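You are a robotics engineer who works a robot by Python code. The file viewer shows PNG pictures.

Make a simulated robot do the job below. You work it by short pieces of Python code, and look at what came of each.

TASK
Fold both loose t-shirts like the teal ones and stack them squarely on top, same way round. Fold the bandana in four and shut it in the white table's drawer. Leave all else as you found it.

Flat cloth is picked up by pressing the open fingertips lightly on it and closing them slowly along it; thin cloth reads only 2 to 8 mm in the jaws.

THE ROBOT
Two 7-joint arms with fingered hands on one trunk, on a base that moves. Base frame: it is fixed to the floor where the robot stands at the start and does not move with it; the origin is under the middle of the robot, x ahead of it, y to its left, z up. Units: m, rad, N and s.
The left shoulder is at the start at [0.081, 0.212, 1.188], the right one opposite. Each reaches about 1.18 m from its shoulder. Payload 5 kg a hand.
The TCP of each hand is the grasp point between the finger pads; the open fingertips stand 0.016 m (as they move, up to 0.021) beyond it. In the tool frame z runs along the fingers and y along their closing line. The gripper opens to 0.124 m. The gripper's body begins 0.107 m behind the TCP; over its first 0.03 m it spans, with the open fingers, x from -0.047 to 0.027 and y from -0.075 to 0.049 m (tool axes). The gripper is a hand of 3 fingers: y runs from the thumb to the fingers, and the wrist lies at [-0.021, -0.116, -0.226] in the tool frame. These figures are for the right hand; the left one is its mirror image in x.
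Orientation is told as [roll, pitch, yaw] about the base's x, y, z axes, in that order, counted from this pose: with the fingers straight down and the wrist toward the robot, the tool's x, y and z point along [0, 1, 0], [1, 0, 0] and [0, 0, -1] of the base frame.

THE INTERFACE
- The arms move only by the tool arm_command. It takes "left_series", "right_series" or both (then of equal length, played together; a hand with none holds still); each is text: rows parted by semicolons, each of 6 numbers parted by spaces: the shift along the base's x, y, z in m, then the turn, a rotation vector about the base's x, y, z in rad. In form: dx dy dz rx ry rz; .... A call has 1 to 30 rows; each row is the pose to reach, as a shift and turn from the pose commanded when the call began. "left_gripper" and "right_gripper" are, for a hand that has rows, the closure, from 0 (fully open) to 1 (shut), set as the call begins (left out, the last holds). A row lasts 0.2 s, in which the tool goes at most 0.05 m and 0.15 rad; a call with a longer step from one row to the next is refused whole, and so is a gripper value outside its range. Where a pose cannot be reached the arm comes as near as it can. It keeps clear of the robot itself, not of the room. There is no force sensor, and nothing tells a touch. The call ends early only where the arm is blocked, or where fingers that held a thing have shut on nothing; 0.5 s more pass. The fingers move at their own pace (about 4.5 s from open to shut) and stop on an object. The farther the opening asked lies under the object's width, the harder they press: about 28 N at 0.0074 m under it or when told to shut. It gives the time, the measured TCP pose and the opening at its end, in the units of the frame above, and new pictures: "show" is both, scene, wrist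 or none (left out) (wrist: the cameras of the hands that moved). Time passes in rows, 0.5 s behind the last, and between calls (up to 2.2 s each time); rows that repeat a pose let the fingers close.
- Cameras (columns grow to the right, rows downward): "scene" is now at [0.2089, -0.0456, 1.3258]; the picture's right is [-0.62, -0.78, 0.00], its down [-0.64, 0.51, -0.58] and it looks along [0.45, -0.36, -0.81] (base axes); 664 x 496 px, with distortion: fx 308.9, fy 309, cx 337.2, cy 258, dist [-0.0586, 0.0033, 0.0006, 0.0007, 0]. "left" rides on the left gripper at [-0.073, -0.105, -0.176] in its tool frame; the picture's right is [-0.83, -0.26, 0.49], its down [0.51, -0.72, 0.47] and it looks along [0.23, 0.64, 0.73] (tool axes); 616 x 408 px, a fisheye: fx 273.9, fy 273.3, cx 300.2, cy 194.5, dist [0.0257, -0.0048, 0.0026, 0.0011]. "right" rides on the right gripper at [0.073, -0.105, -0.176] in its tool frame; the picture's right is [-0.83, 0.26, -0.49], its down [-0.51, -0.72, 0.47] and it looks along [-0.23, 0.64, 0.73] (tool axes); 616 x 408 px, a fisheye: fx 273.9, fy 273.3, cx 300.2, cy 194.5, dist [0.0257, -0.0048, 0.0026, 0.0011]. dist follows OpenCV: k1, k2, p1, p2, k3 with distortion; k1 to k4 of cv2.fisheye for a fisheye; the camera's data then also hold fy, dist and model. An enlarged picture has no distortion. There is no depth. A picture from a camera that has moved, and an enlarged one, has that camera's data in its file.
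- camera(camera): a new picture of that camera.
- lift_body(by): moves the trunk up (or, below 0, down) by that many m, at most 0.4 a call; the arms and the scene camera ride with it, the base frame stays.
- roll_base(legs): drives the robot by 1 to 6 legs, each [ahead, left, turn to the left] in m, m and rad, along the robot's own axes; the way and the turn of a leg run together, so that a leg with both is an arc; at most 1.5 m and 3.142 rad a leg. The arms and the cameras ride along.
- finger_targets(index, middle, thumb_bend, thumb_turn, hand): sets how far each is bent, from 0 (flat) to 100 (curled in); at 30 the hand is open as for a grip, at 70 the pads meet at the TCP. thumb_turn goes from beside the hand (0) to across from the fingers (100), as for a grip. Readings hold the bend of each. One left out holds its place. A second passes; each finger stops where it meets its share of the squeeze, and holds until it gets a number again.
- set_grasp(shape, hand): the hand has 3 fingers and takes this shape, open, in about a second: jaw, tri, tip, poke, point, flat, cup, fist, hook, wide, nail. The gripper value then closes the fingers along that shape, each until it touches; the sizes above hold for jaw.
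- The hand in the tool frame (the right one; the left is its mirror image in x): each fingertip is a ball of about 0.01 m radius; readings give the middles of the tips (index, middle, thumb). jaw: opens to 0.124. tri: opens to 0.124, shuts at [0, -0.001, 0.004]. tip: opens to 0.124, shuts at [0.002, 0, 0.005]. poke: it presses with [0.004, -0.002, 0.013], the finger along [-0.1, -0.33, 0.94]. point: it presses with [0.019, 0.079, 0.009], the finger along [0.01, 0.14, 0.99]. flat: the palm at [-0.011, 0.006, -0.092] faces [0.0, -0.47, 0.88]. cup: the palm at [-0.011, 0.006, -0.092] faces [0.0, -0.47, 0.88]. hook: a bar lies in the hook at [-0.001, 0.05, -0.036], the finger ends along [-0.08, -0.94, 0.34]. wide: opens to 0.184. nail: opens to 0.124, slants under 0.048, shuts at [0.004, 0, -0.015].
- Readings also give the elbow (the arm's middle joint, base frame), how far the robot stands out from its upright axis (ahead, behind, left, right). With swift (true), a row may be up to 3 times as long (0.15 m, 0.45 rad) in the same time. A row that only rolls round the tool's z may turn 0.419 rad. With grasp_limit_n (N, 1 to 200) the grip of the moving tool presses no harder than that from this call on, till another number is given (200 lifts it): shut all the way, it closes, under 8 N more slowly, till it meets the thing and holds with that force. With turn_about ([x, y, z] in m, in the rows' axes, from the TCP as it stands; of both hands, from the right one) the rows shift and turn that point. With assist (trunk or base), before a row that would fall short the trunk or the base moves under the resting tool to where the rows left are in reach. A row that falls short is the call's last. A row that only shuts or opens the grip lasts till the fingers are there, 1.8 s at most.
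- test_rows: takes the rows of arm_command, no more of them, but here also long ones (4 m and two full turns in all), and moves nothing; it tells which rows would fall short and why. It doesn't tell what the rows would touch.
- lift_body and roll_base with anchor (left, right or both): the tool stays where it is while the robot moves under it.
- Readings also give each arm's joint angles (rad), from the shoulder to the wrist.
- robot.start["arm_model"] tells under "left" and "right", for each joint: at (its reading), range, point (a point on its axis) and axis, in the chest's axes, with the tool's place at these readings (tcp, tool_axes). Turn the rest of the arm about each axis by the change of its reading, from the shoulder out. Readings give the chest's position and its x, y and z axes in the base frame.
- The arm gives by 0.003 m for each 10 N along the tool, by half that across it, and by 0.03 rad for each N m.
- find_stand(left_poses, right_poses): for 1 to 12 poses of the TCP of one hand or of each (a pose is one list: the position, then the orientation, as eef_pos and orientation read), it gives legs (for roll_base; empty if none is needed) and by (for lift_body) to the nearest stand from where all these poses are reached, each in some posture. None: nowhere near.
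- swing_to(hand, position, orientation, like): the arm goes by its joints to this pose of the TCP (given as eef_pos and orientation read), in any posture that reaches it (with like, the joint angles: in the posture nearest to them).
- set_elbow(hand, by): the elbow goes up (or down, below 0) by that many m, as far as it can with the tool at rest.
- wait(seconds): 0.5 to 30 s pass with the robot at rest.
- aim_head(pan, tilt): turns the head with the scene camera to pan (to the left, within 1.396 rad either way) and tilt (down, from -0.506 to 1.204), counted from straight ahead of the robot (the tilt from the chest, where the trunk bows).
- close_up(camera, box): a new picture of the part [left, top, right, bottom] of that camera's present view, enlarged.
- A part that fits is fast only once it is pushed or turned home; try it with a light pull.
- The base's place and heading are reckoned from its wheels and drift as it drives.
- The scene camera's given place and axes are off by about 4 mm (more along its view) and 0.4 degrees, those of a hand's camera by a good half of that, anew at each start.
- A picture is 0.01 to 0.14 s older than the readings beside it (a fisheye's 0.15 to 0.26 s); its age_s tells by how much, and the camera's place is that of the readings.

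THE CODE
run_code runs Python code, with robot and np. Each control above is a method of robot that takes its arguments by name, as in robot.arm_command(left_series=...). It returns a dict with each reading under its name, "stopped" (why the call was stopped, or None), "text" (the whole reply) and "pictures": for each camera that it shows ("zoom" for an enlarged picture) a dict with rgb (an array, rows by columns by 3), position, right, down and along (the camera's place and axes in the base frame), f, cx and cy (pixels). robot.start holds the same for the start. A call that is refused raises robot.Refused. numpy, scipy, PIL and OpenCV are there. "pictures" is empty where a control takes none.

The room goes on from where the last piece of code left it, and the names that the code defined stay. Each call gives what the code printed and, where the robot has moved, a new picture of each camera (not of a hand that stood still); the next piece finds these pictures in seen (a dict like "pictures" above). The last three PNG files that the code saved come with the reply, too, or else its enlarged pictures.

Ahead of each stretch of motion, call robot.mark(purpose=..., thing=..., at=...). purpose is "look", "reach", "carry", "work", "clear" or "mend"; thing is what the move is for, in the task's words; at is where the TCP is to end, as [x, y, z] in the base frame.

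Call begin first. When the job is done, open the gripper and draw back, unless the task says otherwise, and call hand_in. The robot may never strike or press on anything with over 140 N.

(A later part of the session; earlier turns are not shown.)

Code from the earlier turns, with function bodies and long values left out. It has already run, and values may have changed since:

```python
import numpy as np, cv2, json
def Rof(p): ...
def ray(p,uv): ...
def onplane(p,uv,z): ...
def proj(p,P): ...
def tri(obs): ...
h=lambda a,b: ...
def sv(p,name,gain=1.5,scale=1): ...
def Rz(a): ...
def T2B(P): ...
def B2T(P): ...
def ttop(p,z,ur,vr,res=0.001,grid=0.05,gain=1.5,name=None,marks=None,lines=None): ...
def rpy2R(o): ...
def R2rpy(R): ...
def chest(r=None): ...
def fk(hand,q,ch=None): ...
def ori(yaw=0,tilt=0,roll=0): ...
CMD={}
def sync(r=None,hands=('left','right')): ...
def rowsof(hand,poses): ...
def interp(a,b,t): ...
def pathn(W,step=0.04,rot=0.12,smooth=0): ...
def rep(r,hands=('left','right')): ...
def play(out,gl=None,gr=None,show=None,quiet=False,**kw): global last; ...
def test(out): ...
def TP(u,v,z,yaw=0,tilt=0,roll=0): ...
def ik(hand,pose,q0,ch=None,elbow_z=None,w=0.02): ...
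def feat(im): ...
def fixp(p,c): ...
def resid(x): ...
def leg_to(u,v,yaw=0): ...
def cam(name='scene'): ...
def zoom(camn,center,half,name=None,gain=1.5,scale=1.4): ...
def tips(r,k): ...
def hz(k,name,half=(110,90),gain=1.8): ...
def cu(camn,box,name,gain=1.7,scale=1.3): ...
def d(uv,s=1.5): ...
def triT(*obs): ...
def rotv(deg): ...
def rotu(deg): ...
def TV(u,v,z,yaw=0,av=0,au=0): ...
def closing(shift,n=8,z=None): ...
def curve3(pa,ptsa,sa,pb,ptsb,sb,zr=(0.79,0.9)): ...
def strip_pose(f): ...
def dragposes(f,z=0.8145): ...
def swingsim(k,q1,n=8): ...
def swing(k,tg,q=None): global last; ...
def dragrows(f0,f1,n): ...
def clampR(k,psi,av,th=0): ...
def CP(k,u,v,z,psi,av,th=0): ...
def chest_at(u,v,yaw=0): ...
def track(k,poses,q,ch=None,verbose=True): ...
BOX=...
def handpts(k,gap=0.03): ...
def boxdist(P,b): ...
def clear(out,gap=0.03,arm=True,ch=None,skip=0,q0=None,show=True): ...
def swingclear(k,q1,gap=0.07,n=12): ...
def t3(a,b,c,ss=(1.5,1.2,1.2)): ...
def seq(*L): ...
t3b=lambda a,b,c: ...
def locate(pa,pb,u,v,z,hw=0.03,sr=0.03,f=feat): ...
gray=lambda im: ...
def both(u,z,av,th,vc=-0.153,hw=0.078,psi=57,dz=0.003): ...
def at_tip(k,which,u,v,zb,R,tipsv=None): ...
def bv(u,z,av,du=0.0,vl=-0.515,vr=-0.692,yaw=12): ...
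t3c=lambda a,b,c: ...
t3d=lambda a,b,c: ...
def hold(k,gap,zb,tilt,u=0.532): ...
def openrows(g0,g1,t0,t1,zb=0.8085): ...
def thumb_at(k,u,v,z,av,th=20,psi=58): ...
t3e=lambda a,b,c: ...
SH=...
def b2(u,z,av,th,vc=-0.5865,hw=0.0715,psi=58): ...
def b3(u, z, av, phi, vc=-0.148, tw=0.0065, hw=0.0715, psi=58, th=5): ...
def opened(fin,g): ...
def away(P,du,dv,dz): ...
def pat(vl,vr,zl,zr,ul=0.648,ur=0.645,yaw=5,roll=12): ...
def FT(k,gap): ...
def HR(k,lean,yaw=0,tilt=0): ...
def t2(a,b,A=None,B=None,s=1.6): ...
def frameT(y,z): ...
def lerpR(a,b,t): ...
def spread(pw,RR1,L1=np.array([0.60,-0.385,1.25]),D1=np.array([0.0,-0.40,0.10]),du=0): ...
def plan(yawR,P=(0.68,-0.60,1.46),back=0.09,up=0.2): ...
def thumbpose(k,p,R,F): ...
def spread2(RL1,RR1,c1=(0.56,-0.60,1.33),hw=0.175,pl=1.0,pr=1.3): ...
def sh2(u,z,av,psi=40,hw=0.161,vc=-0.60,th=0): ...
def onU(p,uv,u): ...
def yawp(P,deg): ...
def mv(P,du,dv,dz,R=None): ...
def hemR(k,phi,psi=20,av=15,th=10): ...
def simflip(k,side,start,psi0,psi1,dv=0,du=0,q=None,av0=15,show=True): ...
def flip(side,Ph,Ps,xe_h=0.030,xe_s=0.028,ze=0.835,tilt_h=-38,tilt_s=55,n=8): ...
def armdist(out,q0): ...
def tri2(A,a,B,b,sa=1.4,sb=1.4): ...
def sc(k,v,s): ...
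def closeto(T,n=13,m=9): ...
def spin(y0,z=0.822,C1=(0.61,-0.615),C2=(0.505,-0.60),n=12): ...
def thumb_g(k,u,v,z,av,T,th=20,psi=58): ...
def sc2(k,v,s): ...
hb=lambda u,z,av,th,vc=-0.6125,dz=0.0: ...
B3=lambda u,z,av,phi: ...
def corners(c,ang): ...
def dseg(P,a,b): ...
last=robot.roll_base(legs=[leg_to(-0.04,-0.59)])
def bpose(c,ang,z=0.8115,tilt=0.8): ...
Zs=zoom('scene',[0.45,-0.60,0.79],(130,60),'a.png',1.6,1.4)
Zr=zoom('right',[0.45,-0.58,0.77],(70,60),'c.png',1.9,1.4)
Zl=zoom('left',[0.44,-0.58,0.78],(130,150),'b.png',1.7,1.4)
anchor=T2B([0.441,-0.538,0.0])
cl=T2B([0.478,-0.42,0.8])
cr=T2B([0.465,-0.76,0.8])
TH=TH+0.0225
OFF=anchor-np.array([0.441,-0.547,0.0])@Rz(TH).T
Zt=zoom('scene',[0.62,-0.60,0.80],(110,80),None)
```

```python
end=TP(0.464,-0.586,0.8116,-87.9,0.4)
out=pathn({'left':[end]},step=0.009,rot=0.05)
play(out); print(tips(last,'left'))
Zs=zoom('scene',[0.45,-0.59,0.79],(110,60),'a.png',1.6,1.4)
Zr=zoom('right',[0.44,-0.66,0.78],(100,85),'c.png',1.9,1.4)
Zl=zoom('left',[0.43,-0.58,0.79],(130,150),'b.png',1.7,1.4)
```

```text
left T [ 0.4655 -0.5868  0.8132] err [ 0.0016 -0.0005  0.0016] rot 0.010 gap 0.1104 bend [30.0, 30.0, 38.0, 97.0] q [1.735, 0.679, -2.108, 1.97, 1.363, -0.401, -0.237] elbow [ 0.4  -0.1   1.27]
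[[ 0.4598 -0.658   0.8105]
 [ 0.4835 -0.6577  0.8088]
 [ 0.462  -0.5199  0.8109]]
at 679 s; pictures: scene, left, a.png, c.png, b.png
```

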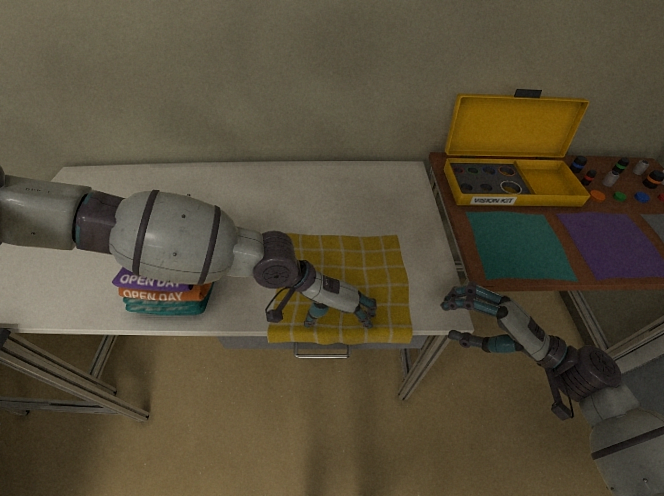

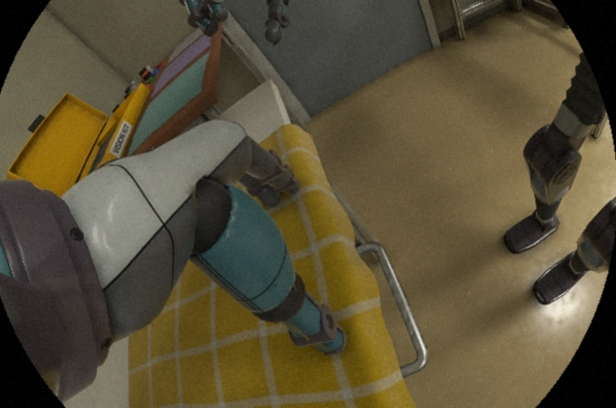

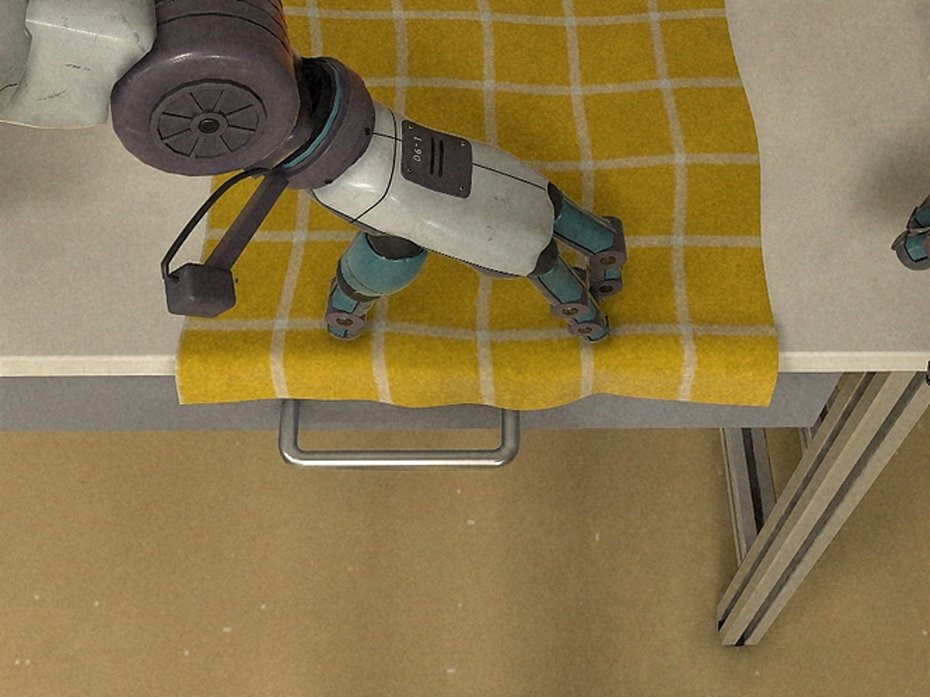

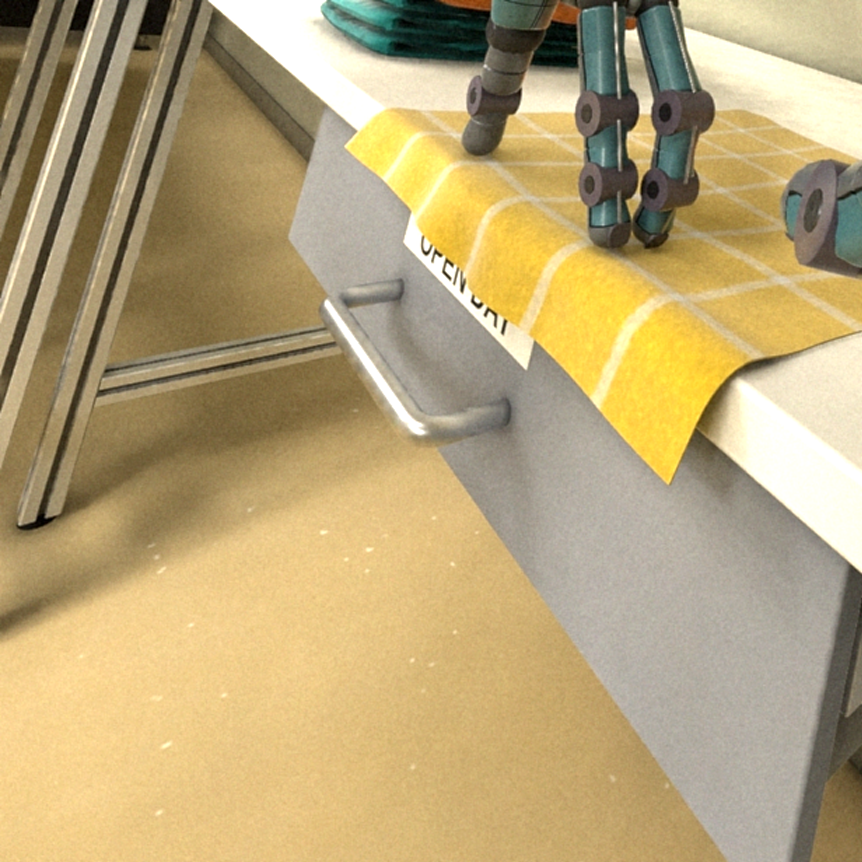

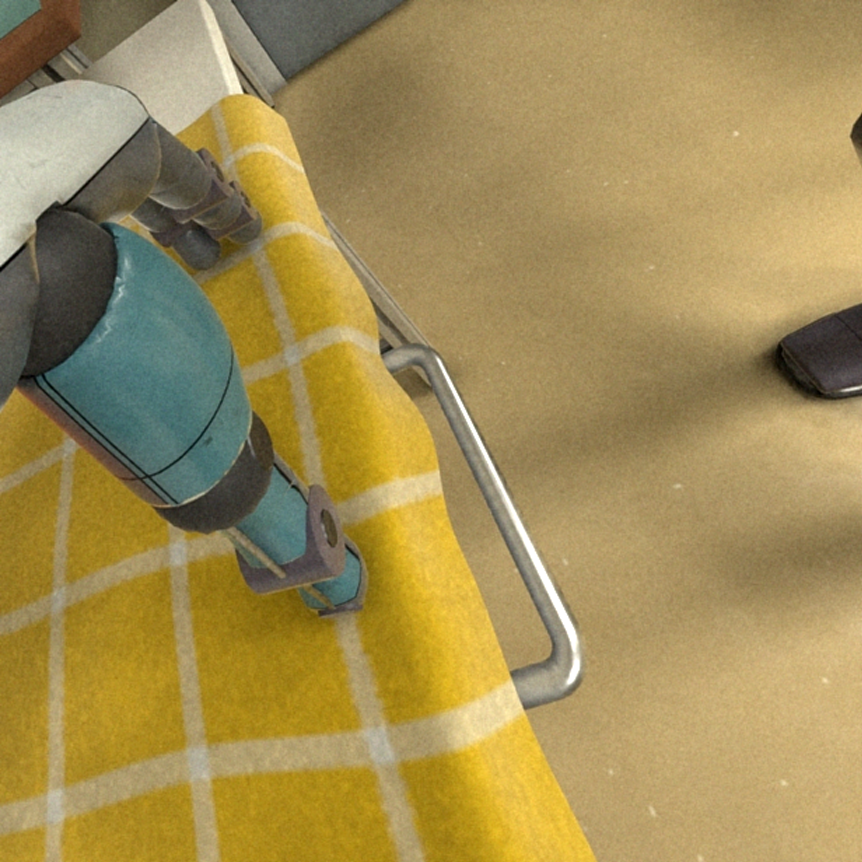

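```python
cLc=tri2(Zs,(180,404),Zr,(345,146)); cRc=tri2(Zs,(770,406),Zr,(669,483)); print(cLc,cRc)
print(tri2(Zs,(177,355),Zr,(385,109)),tri2(Zs,(778,350),Zr,(750,362)))
EL,ER=-0.420,-0.763
preL=thumb_at('left',0.426,EL+0.04,0.745,36); preR=thumb_at('right',0.426,ER-0.04,0.745,36)
c=CMD['left']; cL=c[1]; cR=CMD['right'][1]
Wl=[mv(c,0,0,0.012),mv(c,-0.003,0.012,0.045),(T2B([0.44,-0.50,0.895]),lerpR(cL,preL[1],0.2)),(T2B([0.385,-0.385,0.885]),lerpR(cL,preL[1],0.58)),mv(preL,-0.03,0.02,0.035,lerpR(cL,preL[1],0.93)),mv(preL,-0.005,0,0)]
cr_=CMD['right']
Wr=[mv(cr_,-0.003,0,-0.001),mv(cr_,-0.01,0,-0.004,lerpR(cR,preR[1],0.05)),(T2B([0.385,-0.82,0.895]),lerpR(cR,preR[1],0.25)),(T2B([0.37,-0.82,0.855]),lerpR(cR,preR[1],0.6)),mv(preR,-0.025,-0.018,0.025,lerpR(cR,preR[1],0.92)),mv(preR,-0.005,0,0)]
out=pathn({'left':Wl,'right':Wr},step=[0.006,0.017,0.03,0.03,0.03,0.025],rot=0.095,smooth=1)
r_=test(out); q=clear(out,gap=0.075)
```

```text
(array([ 0.4226, -0.424 ,  0.7776]), array([0.0006, 0.0006])) (array([ 0.4227, -0.7664,  0.7699]), array([0.001, 0.001]))
(array([ 0.4408, -0.4237,  0.8011]), array([0.0006, 0.0006])) (array([ 0.444 , -0.769 ,  0.8035]), array([0.003, 0.003]))
24 rows: every row is in reach
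left fingertips at the last pose, as now bent (base frame): [[0.416, -0.364, 0.835], [0.431, -0.349, 0.848], [0.469, -0.307, 0.718]]
right fingertips at the last pose, as now bent (base frame): [[0.491, -0.714, 0.809], [0.509, -0.724, 0.821], [0.532, -0.736, 0.747]]
left clear {'table': (0.003, 0, 0), 'drawer': (0.02, 23, 2)} ik worst 0.0001 q end [ 0.09  0.58 -0.29  1.39  2.83 -1.5  -2.87]
right clear {'table': (0.029, 22, 2), 'drawer': (0.02, 23, 2)} ik worst 0.0 q end [ 0.08  0.29  0.11  1.37  2.46 -1.68 -2.57]
at 681 s; pictures: scene, left
```

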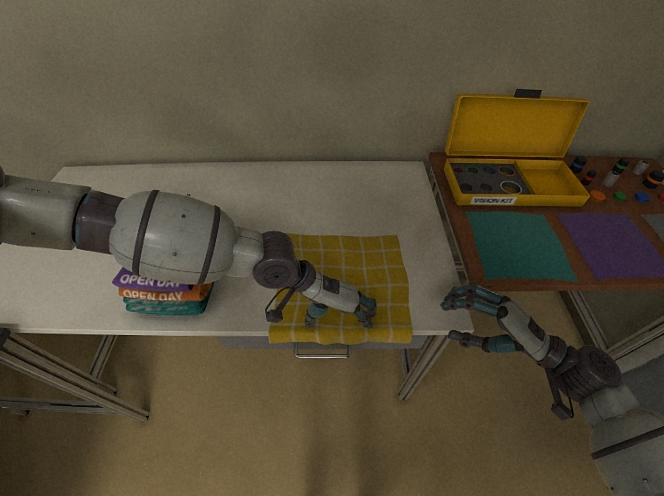

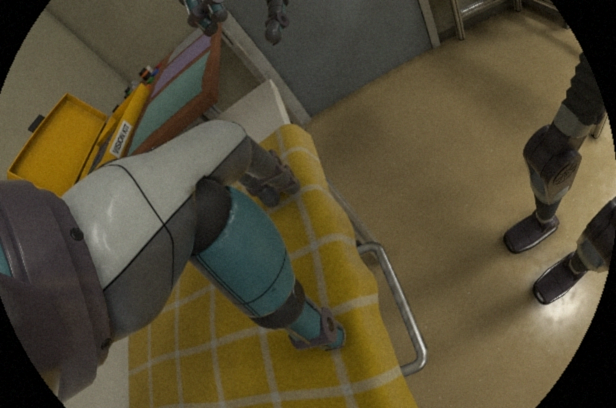

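```python
robot.mark(purpose='reach',thing='bandana: both near corners',at=[float(x) for x in preR[0]])
play({k:out[k][:3] for k in out},quiet=True); play({k:out[k][3:] for k in out},gl=0.55)
Zs=zoom('scene',[0.55,-0.595,0.80],(115,85),None)
ttop(Zs,0.801,(0.38,0.82),(-0.85,-0.35),res=0.0007,name='t.png',gain=1.7)
Zl=zoom('left',[0.43,-0.45,0.78],(90,70),'b.png',1.9,1.4)
Zr=zoom('right',[0.43,-0.74,0.78],(90,70),'c.png',1.9,1.4)
```

```text
left T [ 0.4037 -0.3883  0.7772] err [ 0.0012  0.0001 -0.0017] rot 0.004 gap 0.056 bend [52.0, 52.0, 52.0, 100.0] q [0.056, 0.386, -0.03, 1.391, 2.583, -1.597, -2.686] elbow [-0.06 -0.19  0.89]
right T [ 0.4031 -0.7938  0.7805] err [0.0008 0.0003 0.    ] rot 0.006 gap 0.0568 bend [52.0, 52.0, 50.0, 100.0] q [0.077, 0.284, 0.119, 1.374, 2.461, -1.688, -2.564] elbow [-0.06 -0.93  0.88]
at 688 s; pictures: scene, right, left, t.png, b.png, c.png
```

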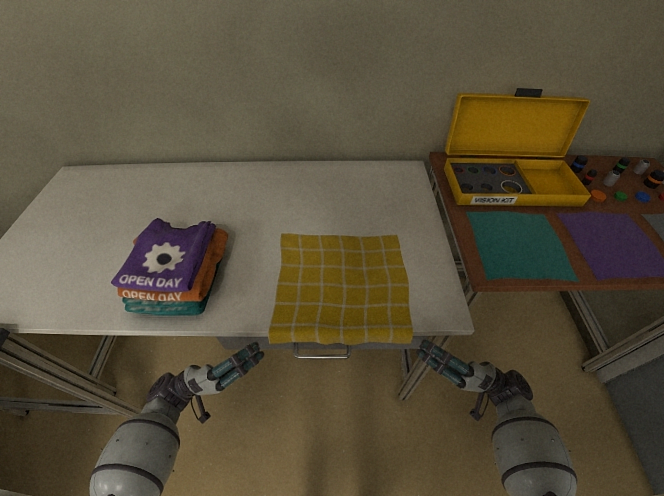

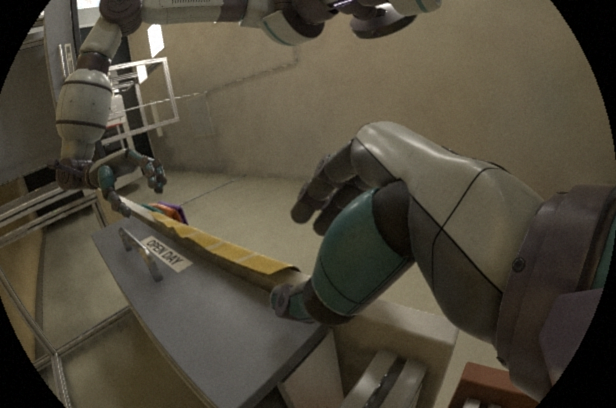

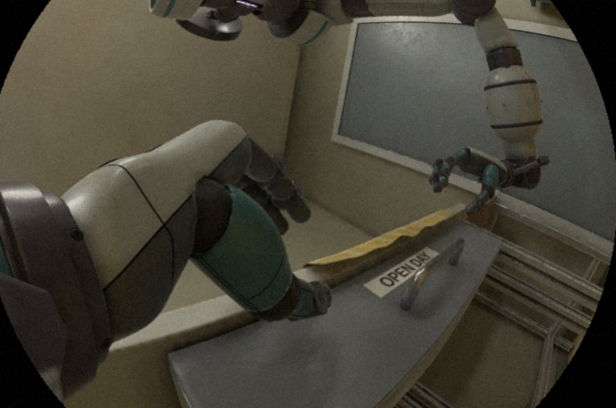

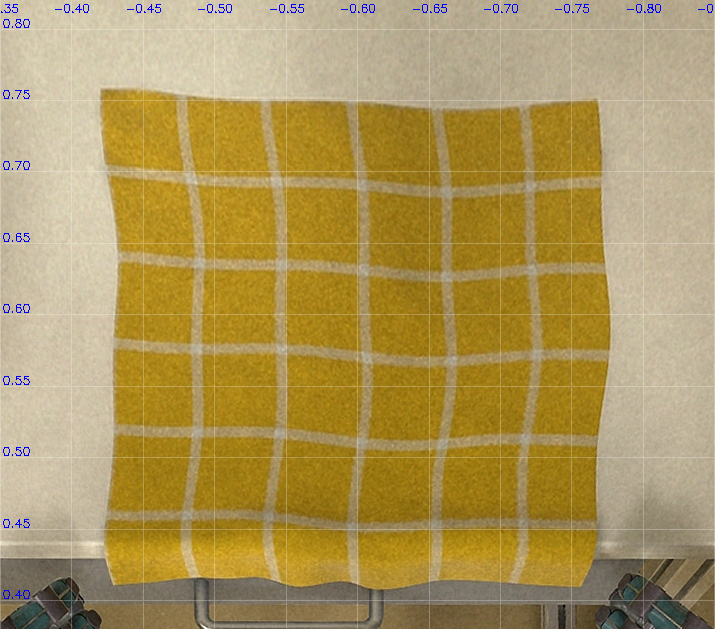

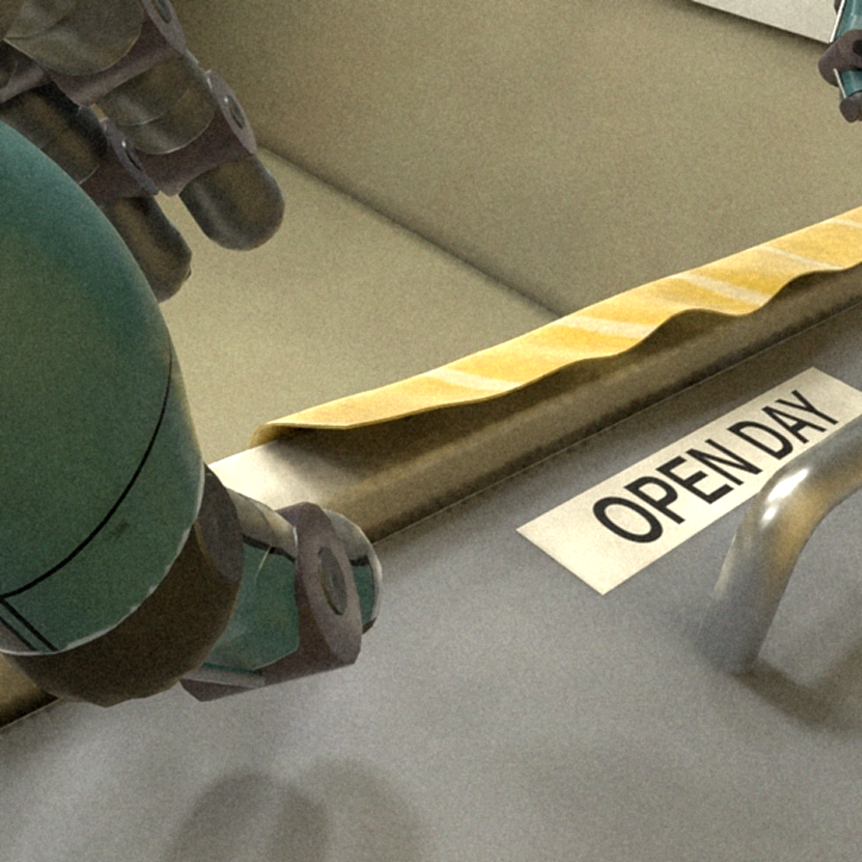

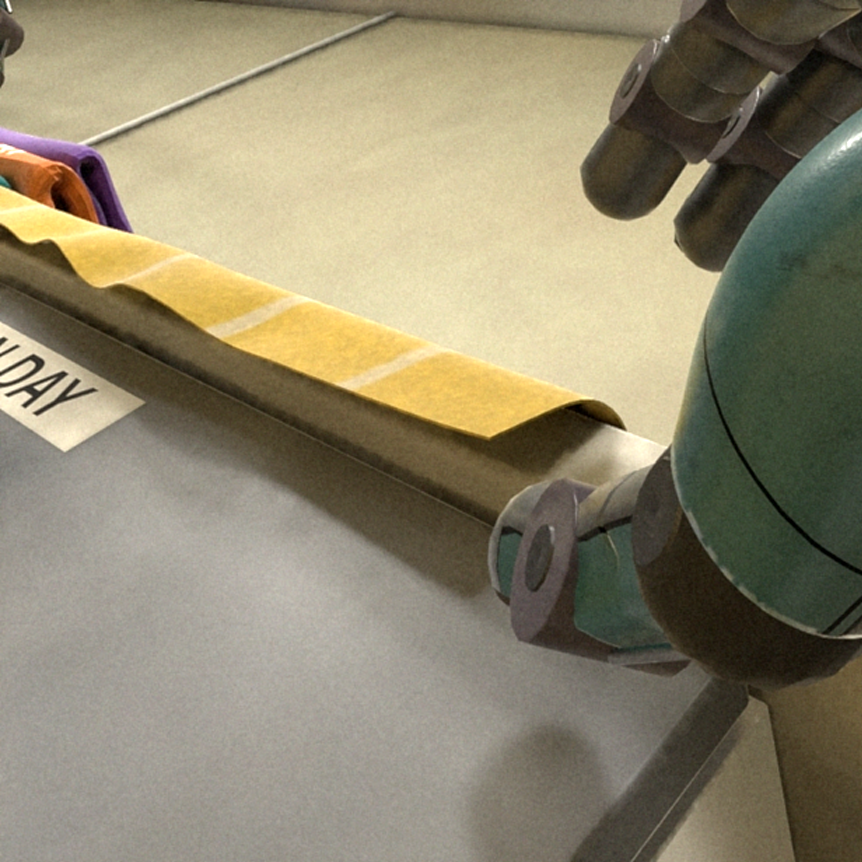

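```python
TT={k:np.array(last[k+'_fingertips']) for k in ('left','right')}
def sc3(k,v,s): return [thumb_g(k,0.433,v+s*0.03,0.748,38,TT[k]),thumb_g(k,0.437,v,0.752,39,TT[k]),thumb_g(k,0.436,v,0.761,37,TT[k]),thumb_g(k,0.4285,v,0.772,28,TT[k]),thumb_g(k,0.425,v,0.784,18,TT[k])]
vl,vr=-0.449,-0.7415
out=pathn({'left':sc3('left',vl,1),'right':sc3('right',vr,-1)},step=[0.018,0.014,0.008,0.008,0.008],rot=0.09)
r_=test(out); clear(out,gap=0.056)
if 'every row' in r_['text']:
    play(out)
    print(tips(last,'left'),tips(last,'right'))
    Zs=zoom('scene',[0.45,-0.595,0.80],(105,50),'a.png',1.7,1.4)
    Zl=zoom('left',[0.43,-0.46,0.79],(90,70),'b.png',1.9,1.4)
    Zr=zoom('right',[0.43,-0.73,0.79],(90,70),'c.png',1.9,1.4)
```

```text
12 rows: every row is in reach
left fingertips at the last pose, as now bent (base frame): [[0.466, -0.417, 0.853], [0.483, -0.4, 0.86], [0.476, -0.387, 0.783]]
right fingertips at the last pose, as now bent (base frame): [[0.506, -0.65, 0.855], [0.527, -0.66, 0.861], [0.526, -0.675, 0.784]]
left clear {'table': (0.003, 9, 2), 'drawer': (0.007, 5, 2), 'handle': (0.036, 5, 2)} ik worst 0.0 q end [-0.03  0.39 -0.09  1.68  2.55 -1.19 -2.39]
right clear {'table': (0.004, 9, 2), 'drawer': (0.007, 5, 2)} ik worst 0.0 q end [-0.02  0.28  0.07  1.65  2.4  -1.32 -2.24]
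left T [ 0.4182 -0.4576  0.8206] err [-0.0001 -0.0006 -0.0011] rot 0.004 gap 0.056 bend [52.0, 52.0, 52.0, 100.0] q [-0.03, 0.278, 0.024, 1.669, 2.416, -1.272, -2.283] elbow [-0.1  -0.24  0.88]
right T [ 0.4185 -0.7322  0.8212] err [ 0.0002  0.001  -0.0005] rot 0.002 gap 0.0568 bend [52.0, 52.0, 50.0, 100.0] q [-0.014, 0.274, 0.066, 1.646, 2.398, -1.325, -2.239] elbow [-0.1  -0.92  0.88]
[[ 0.4094 -0.4774  0.8521]
 [ 0.4295 -0.4647  0.8597]
 [ 0.4249 -0.4496  0.7829]] [[ 0.4103 -0.7124  0.8538]
 [ 0.4287 -0.7254  0.8612]
 [ 0.4254 -0.7405  0.7835]]
at 691 s; pictures: scene, right, left, a.png, b.png, c.png
```

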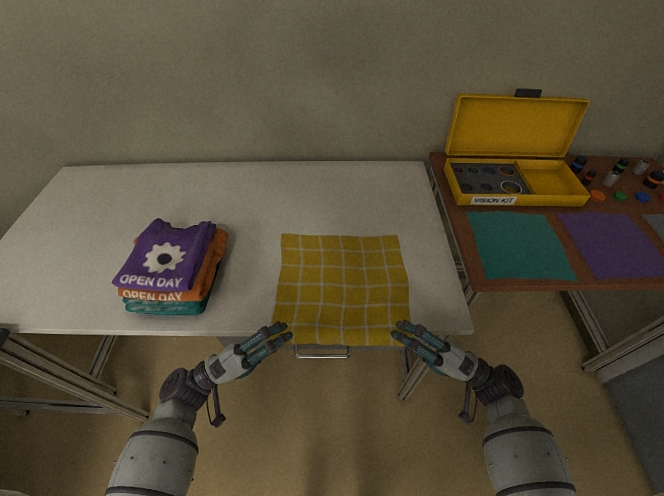

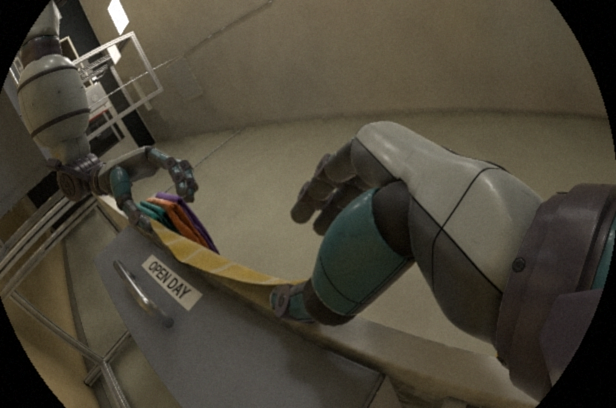

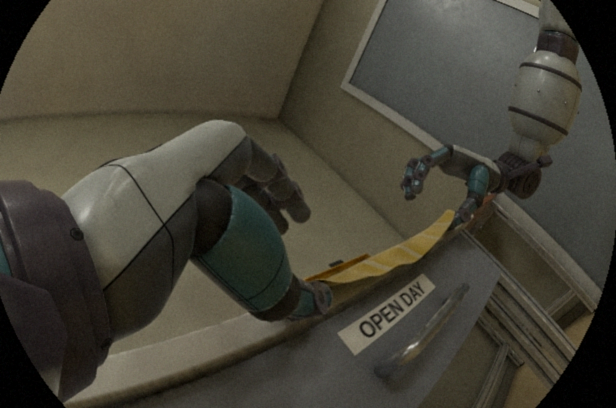

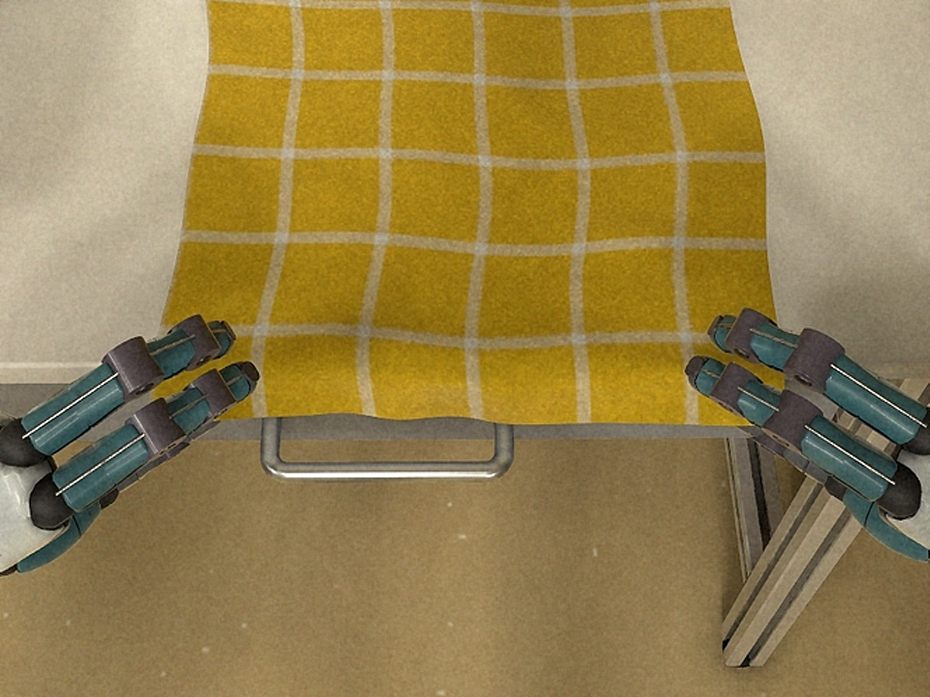

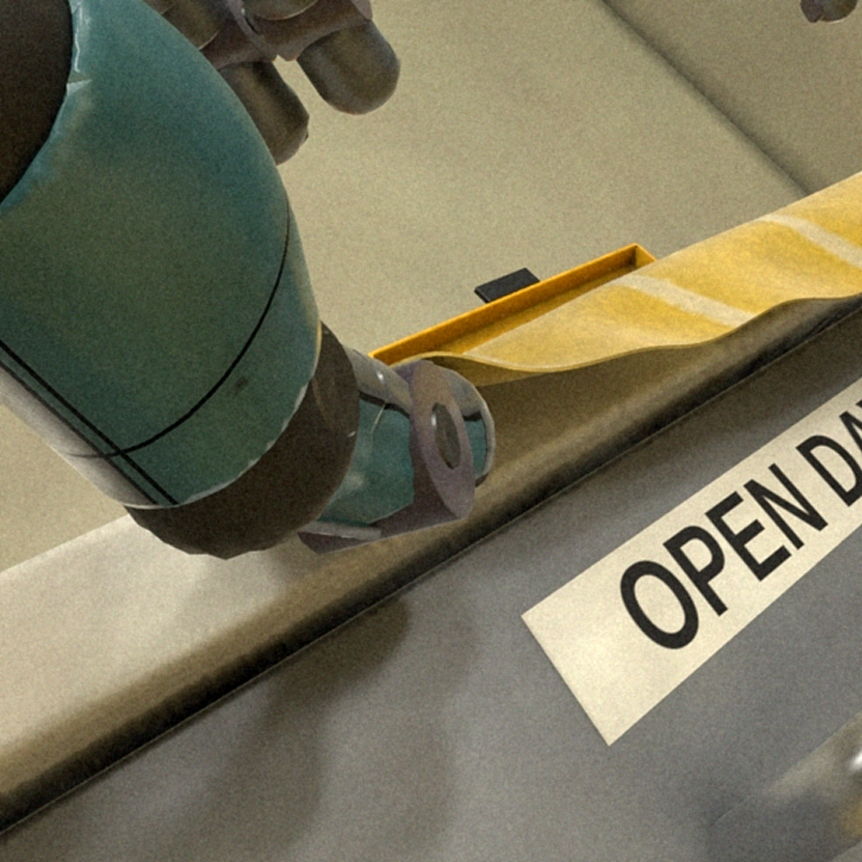

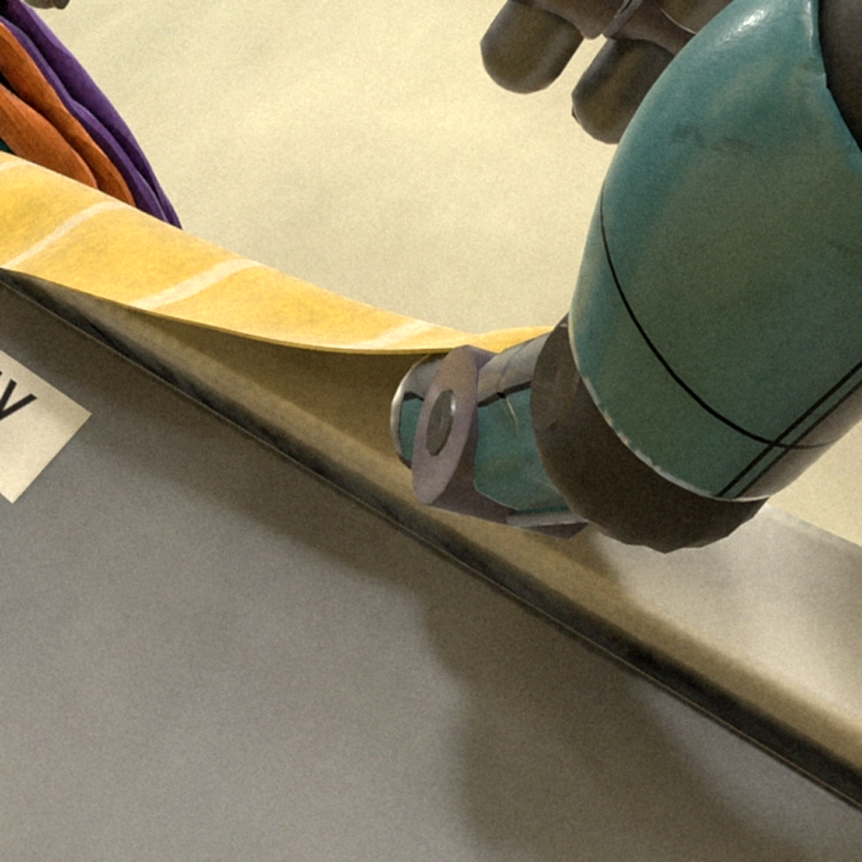

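```python
PL_=at_tip('left','t',0.4255,vl,0.782,clampR('left',58,12,18),SH['left']); PR_=at_tip('right','t',0.4245,vr,0.782,clampR('right',58,12,18),SH['right'])
out=closeto({'left':PL_,'right':PR_})
robot.mark(purpose='work',thing='bandana: clamp both near corners',at=[float(x) for x in PR_[0]])
play(out,gl=1.0,gr=1.0)
print(tips(last,'left'),tips(last,'right'))
Zs=zoom('scene',[0.45,-0.595,0.80],(105,50),'a.png',1.7,1.4)
Zl=zoom('left',[0.43,-0.46,0.80],(90,70),'b.png',1.9,1.4)
Zr=zoom('right',[0.43,-0.73,0.80],(90,70),'c.png',1.9,1.4)
hw_=(B2T(PL_[0])[1]-B2T(PR_[0])[1])/2; vc_=(B2T(PL_[0])[1]+B2T(PR_[0])[1])/2; print(hw_,vc_)
def hbb(u,z,av,th,du=0.0,psi=58,dh=0.0): return {'left':CP('left',u+du,vc_+hw_+dh,z,psi,av,th),'right':CP('right',u-du,vc_-hw_-dh,z,psi,av,th)}
for thE in (5,-10):
    A=[(0.428,0.825,-2,16,0.0005),(0.450,0.858,-30,12,0.001),(0.492,0.898,-58,8,0.002),(0.545,0.930,-80,4,0.003),(0.60,0.937,-100,0,0.004),(0.655,0.912,-120,thE*0.6,0.005),(0.70,0.875,-133,thE,0.006),(0.728,0.848,-140,thE,0.007),(0.738,0.838,-142,thE,0.007)]
    out=pathn(seq(*[hbb(*a) for a in A]),step=0.03,rot=0.13,smooth=1); print(thE); test(out); clear(out,gap=0.0)
```

```text
left T [ 0.4225 -0.4492  0.8033] err [-0.0002 -0.0006 -0.0005] rot 0.005 gap 0.0 bend [70.0, 72.0, 70.0, 100.0] q [-0.021, 0.29, 0.016, 1.625, 2.442, -1.257, -2.236] elbow [-0.1  -0.23  0.88]
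right T [ 0.4219 -0.7414  0.8039] err [0.     0.0005 0.0001] rot 0.004 gap 0.0 bend [70.0, 71.0, 70.0, 100.0] q [-0.002, 0.29, 0.054, 1.599, 2.421, -1.312, -2.189] elbow [-0.1  -0.93  0.88]
[[ 0.4178 -0.4586  0.8045]
 [ 0.4381 -0.4445  0.8074]
 [ 0.4258 -0.4493  0.7941]] [[ 0.4171 -0.7302  0.8073]
 [ 0.4363 -0.7436  0.8098]
 [ 0.4245 -0.7414  0.7918]]
0.14659349266056887 -0.59525
5
24 rows: every row is in reach
left fingertips at the last pose, as now bent (base frame): [[0.799, -0.34, 0.837], [0.779, -0.329, 0.826], [0.784, -0.335, 0.843]]
right fingertips at the last pose, as now bent (base frame): [[0.832, -0.613, 0.838], [0.819, -0.629, 0.826], [0.82, -0.623, 0.844]]
left clear {'table': (-0.006, 23, 6), 'drawer': (0.016, 23, 6), 'teal': (-0.017, 22, 12)} ik worst 0.0001 q end [ 1.66  0.57 -2.1   0.95  2.83 -0.94  0.46]
right clear {'table': (-0.006, 23, 6), 'drawer': (0.016, 23, 6)} ik worst 0.0001 q end [ 1.66  0.59 -2.12  0.97  2.83 -0.96  0.43]
-10
24 rows: every row is in reach
left fingertips at the last pose, as now bent (base frame): [[0.8, -0.339, 0.837], [0.78, -0.328, 0.825], [0.784, -0.337, 0.841]]
right fingertips at the last pose, as now bent (base frame): [[0.833, -0.613, 0.838], [0.82, -0.629, 0.826], [0.819, -0.621, 0.842]]
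left clear {'table': (0.004, 0, 2), 'drawer': (0.027, 0, 2), 'teal': (0.001, 23, 12)} ik worst 0.0001 q end [ 1.86  0.6  -2.36  1.25  2.83 -0.53  0.56]
right clear {'table': (0.005, 0, 2), 'drawer': (0.028, 0, 2)} ik worst 0.0001 q end [ 1.86  0.62 -2.37  1.26  2.83 -0.54  0.53]
at 695 s; pictures: scene, right, left, a.png, b.png, c.png
```

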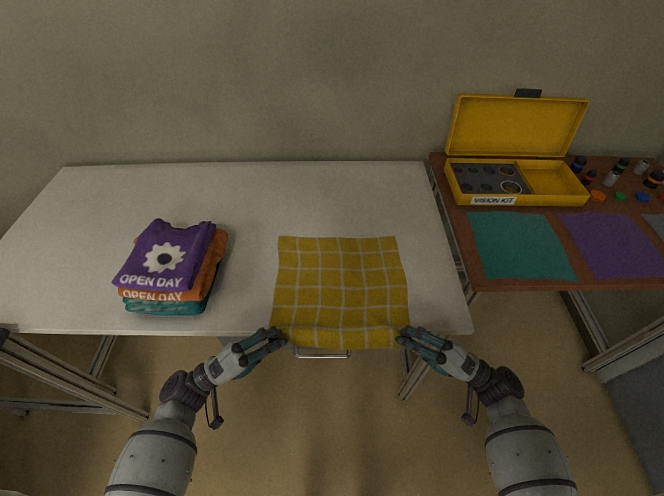

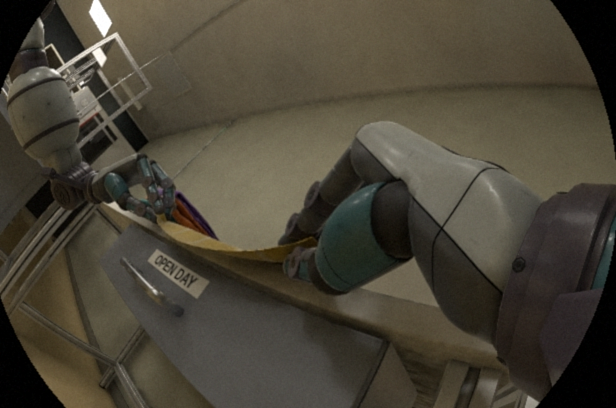

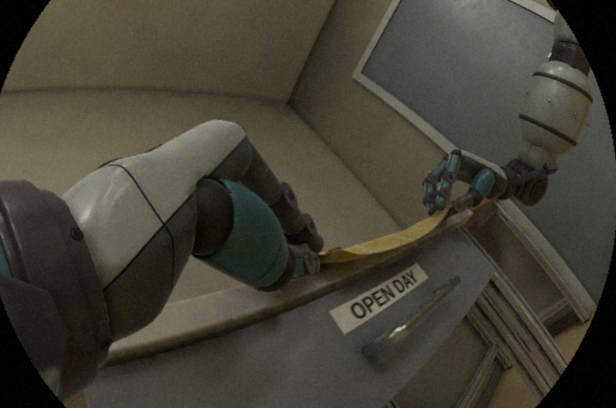

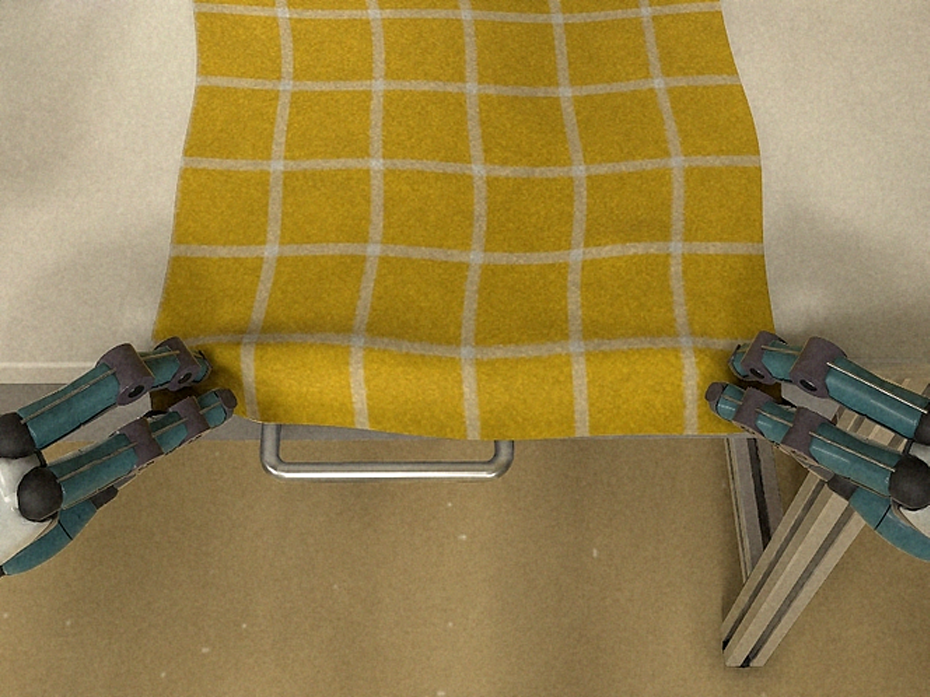

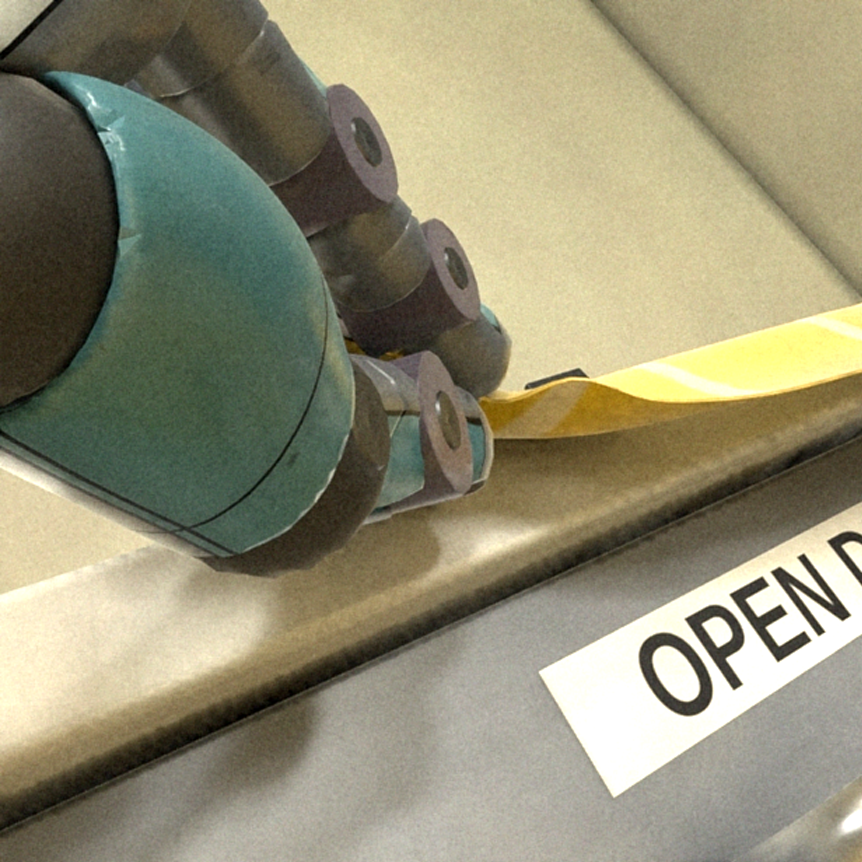

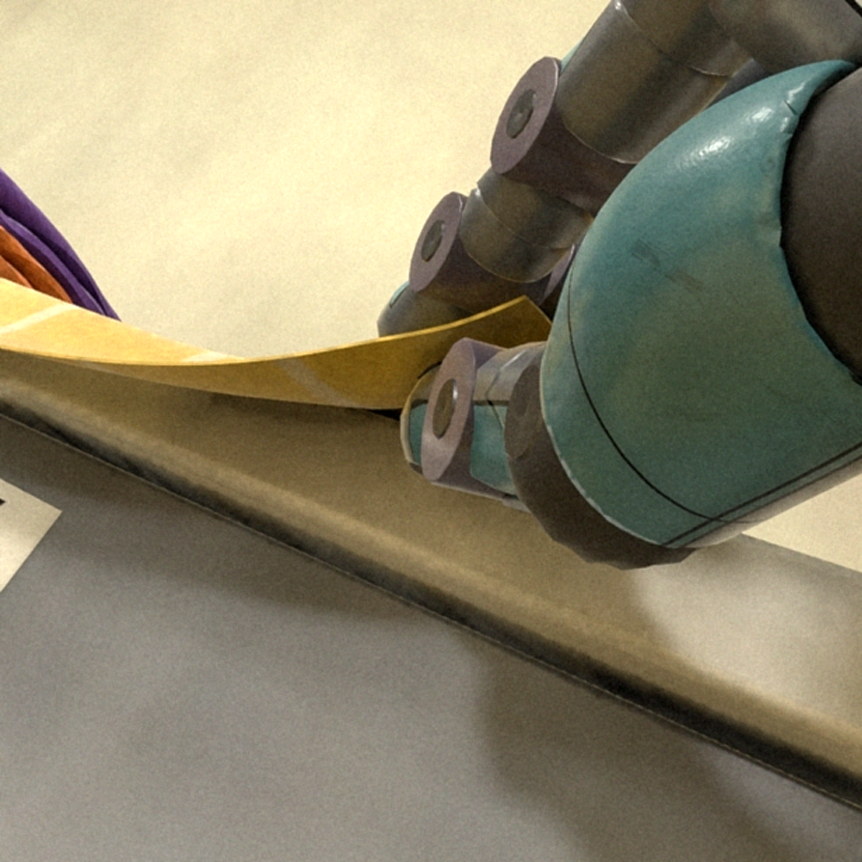

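```python
Zk=zoom('scene',[0.62,-0.17,0.87],(70,55),'a.png',1.8,1.4)
Zs=zoom('scene',[0.58,-0.595,0.80],(115,85),None)
ttop(Zs,0.801,(0.38,0.82),(-0.85,-0.35),res=0.0007,name='t.png',gain=1.7)
ps_=cam('scene')
for uv,z_ in [((228,231),0.872),((215,224),0.895),((204,302),0.865),((192,292),0.905)]: print(B2T(onplane(ps_,uv,z_)).round(3))
BOX['teal']=((0.478,0.73),(-0.282,-0.04),(0.8,0.89)); BOX['purple']=((0.485,0.74),(-0.255,-0.06),(0.8,0.918))
for thE,avE in ((-10,-142),(-20,-140),(-26,-138)):
    A=[(0.428,0.825,-2,16,0.0005),(0.450,0.858,-30,12,0.001),(0.492,0.898,-58,7,0.002),(0.545,0.930,-80,2,0.003),(0.60,0.937,-100,thE*0.25,0.004),(0.655,0.912,-118,thE*0.6,0.005),(0.70,0.875,-131,thE*0.9,0.006),(0.726,0.846,avE+2,thE,0.007),(0.735,0.832,avE,thE,0.007)]
    out=pathn(seq(*[hbb(*a) for a in A]),step=0.03,rot=0.13,smooth=1); print(thE); test(out); clear(out,gap=0.0)
```

```text
[[ 0.703 -0.29   0.872]]
[[ 0.707 -0.26   0.895]]
[[ 0.485 -0.278  0.865]]
[[ 0.487 -0.264  0.905]]
-10
24 rows: every row is in reach
left fingertips at the last pose, as now bent (base frame): [[0.797, -0.339, 0.831], [0.777, -0.329, 0.819], [0.781, -0.338, 0.835]]
right fingertips at the last pose, as now bent (base frame): [[0.83, -0.614, 0.832], [0.817, -0.63, 0.82], [0.816, -0.622, 0.836]]
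left clear {'table': (0.004, 0, 2), 'drawer': (0.026, 23, 1), 'teal': (0.022, 23, 12), 'purple': (0.016, 23, 12)} ik worst 0.0001 q end [ 1.85  0.6  -2.36  1.25  2.83 -0.52  0.56]
right clear {'table': (0.004, 23, 1), 'drawer': (0.026, 23, 1)} ik worst 0.0001 q end [ 1.85  0.62 -2.36  1.27  2.83 -0.53  0.53]
-20
24 rows: every row is in reach
left fingertips at the last pose, as now bent (base frame): [[0.798, -0.338, 0.831], [0.778, -0.328, 0.819], [0.781, -0.339, 0.834]]
right fingertips at the last pose, as now bent (base frame): [[0.831, -0.614, 0.832], [0.818, -0.63, 0.819], [0.816, -0.621, 0.835]]
left clear {'table': (0.004, 0, 2), 'drawer': (0.026, 23, 1), 'teal': (0.035, 21, 11), 'purple': (0.03, 11, 12)} ik worst 0.0009 q end [ 1.92  0.62 -2.41  1.42  2.43 -0.26  0.96]
right clear {'table': (0.004, 23, 1), 'drawer': (0.026, 23, 1)} ik worst 0.0004 q end [ 1.95  0.62 -2.47  1.44  2.61 -0.24  0.78]
-26
24 rows: every row is in reach
left fingertips at the last pose, as now bent (base frame): [[0.798, -0.338, 0.831], [0.779, -0.328, 0.818], [0.782, -0.339, 0.832]]
right fingertips at the last pose, as now bent (base frame): [[0.832, -0.615, 0.832], [0.819, -0.631, 0.819], [0.816, -0.62, 0.834]]
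left clear {'table': (0.004, 0, 2), 'drawer': (0.027, 23, 1), 'teal': (0.036, 9, 12), 'purple': (0.03, 11, 12)} ik worst 0.0136 q end [ 1.8   0.73 -2.17  1.51  1.44 -0.33  1.78]
right clear {'table': (0.005, 23, 1), 'drawer': (0.027, 23, 1)} ik worst 0.0128 q end [ 1.82  0.75 -2.2   1.53  1.49 -0.31  1.71]
at 695 s; pictures: scene, a.png, t.png
```

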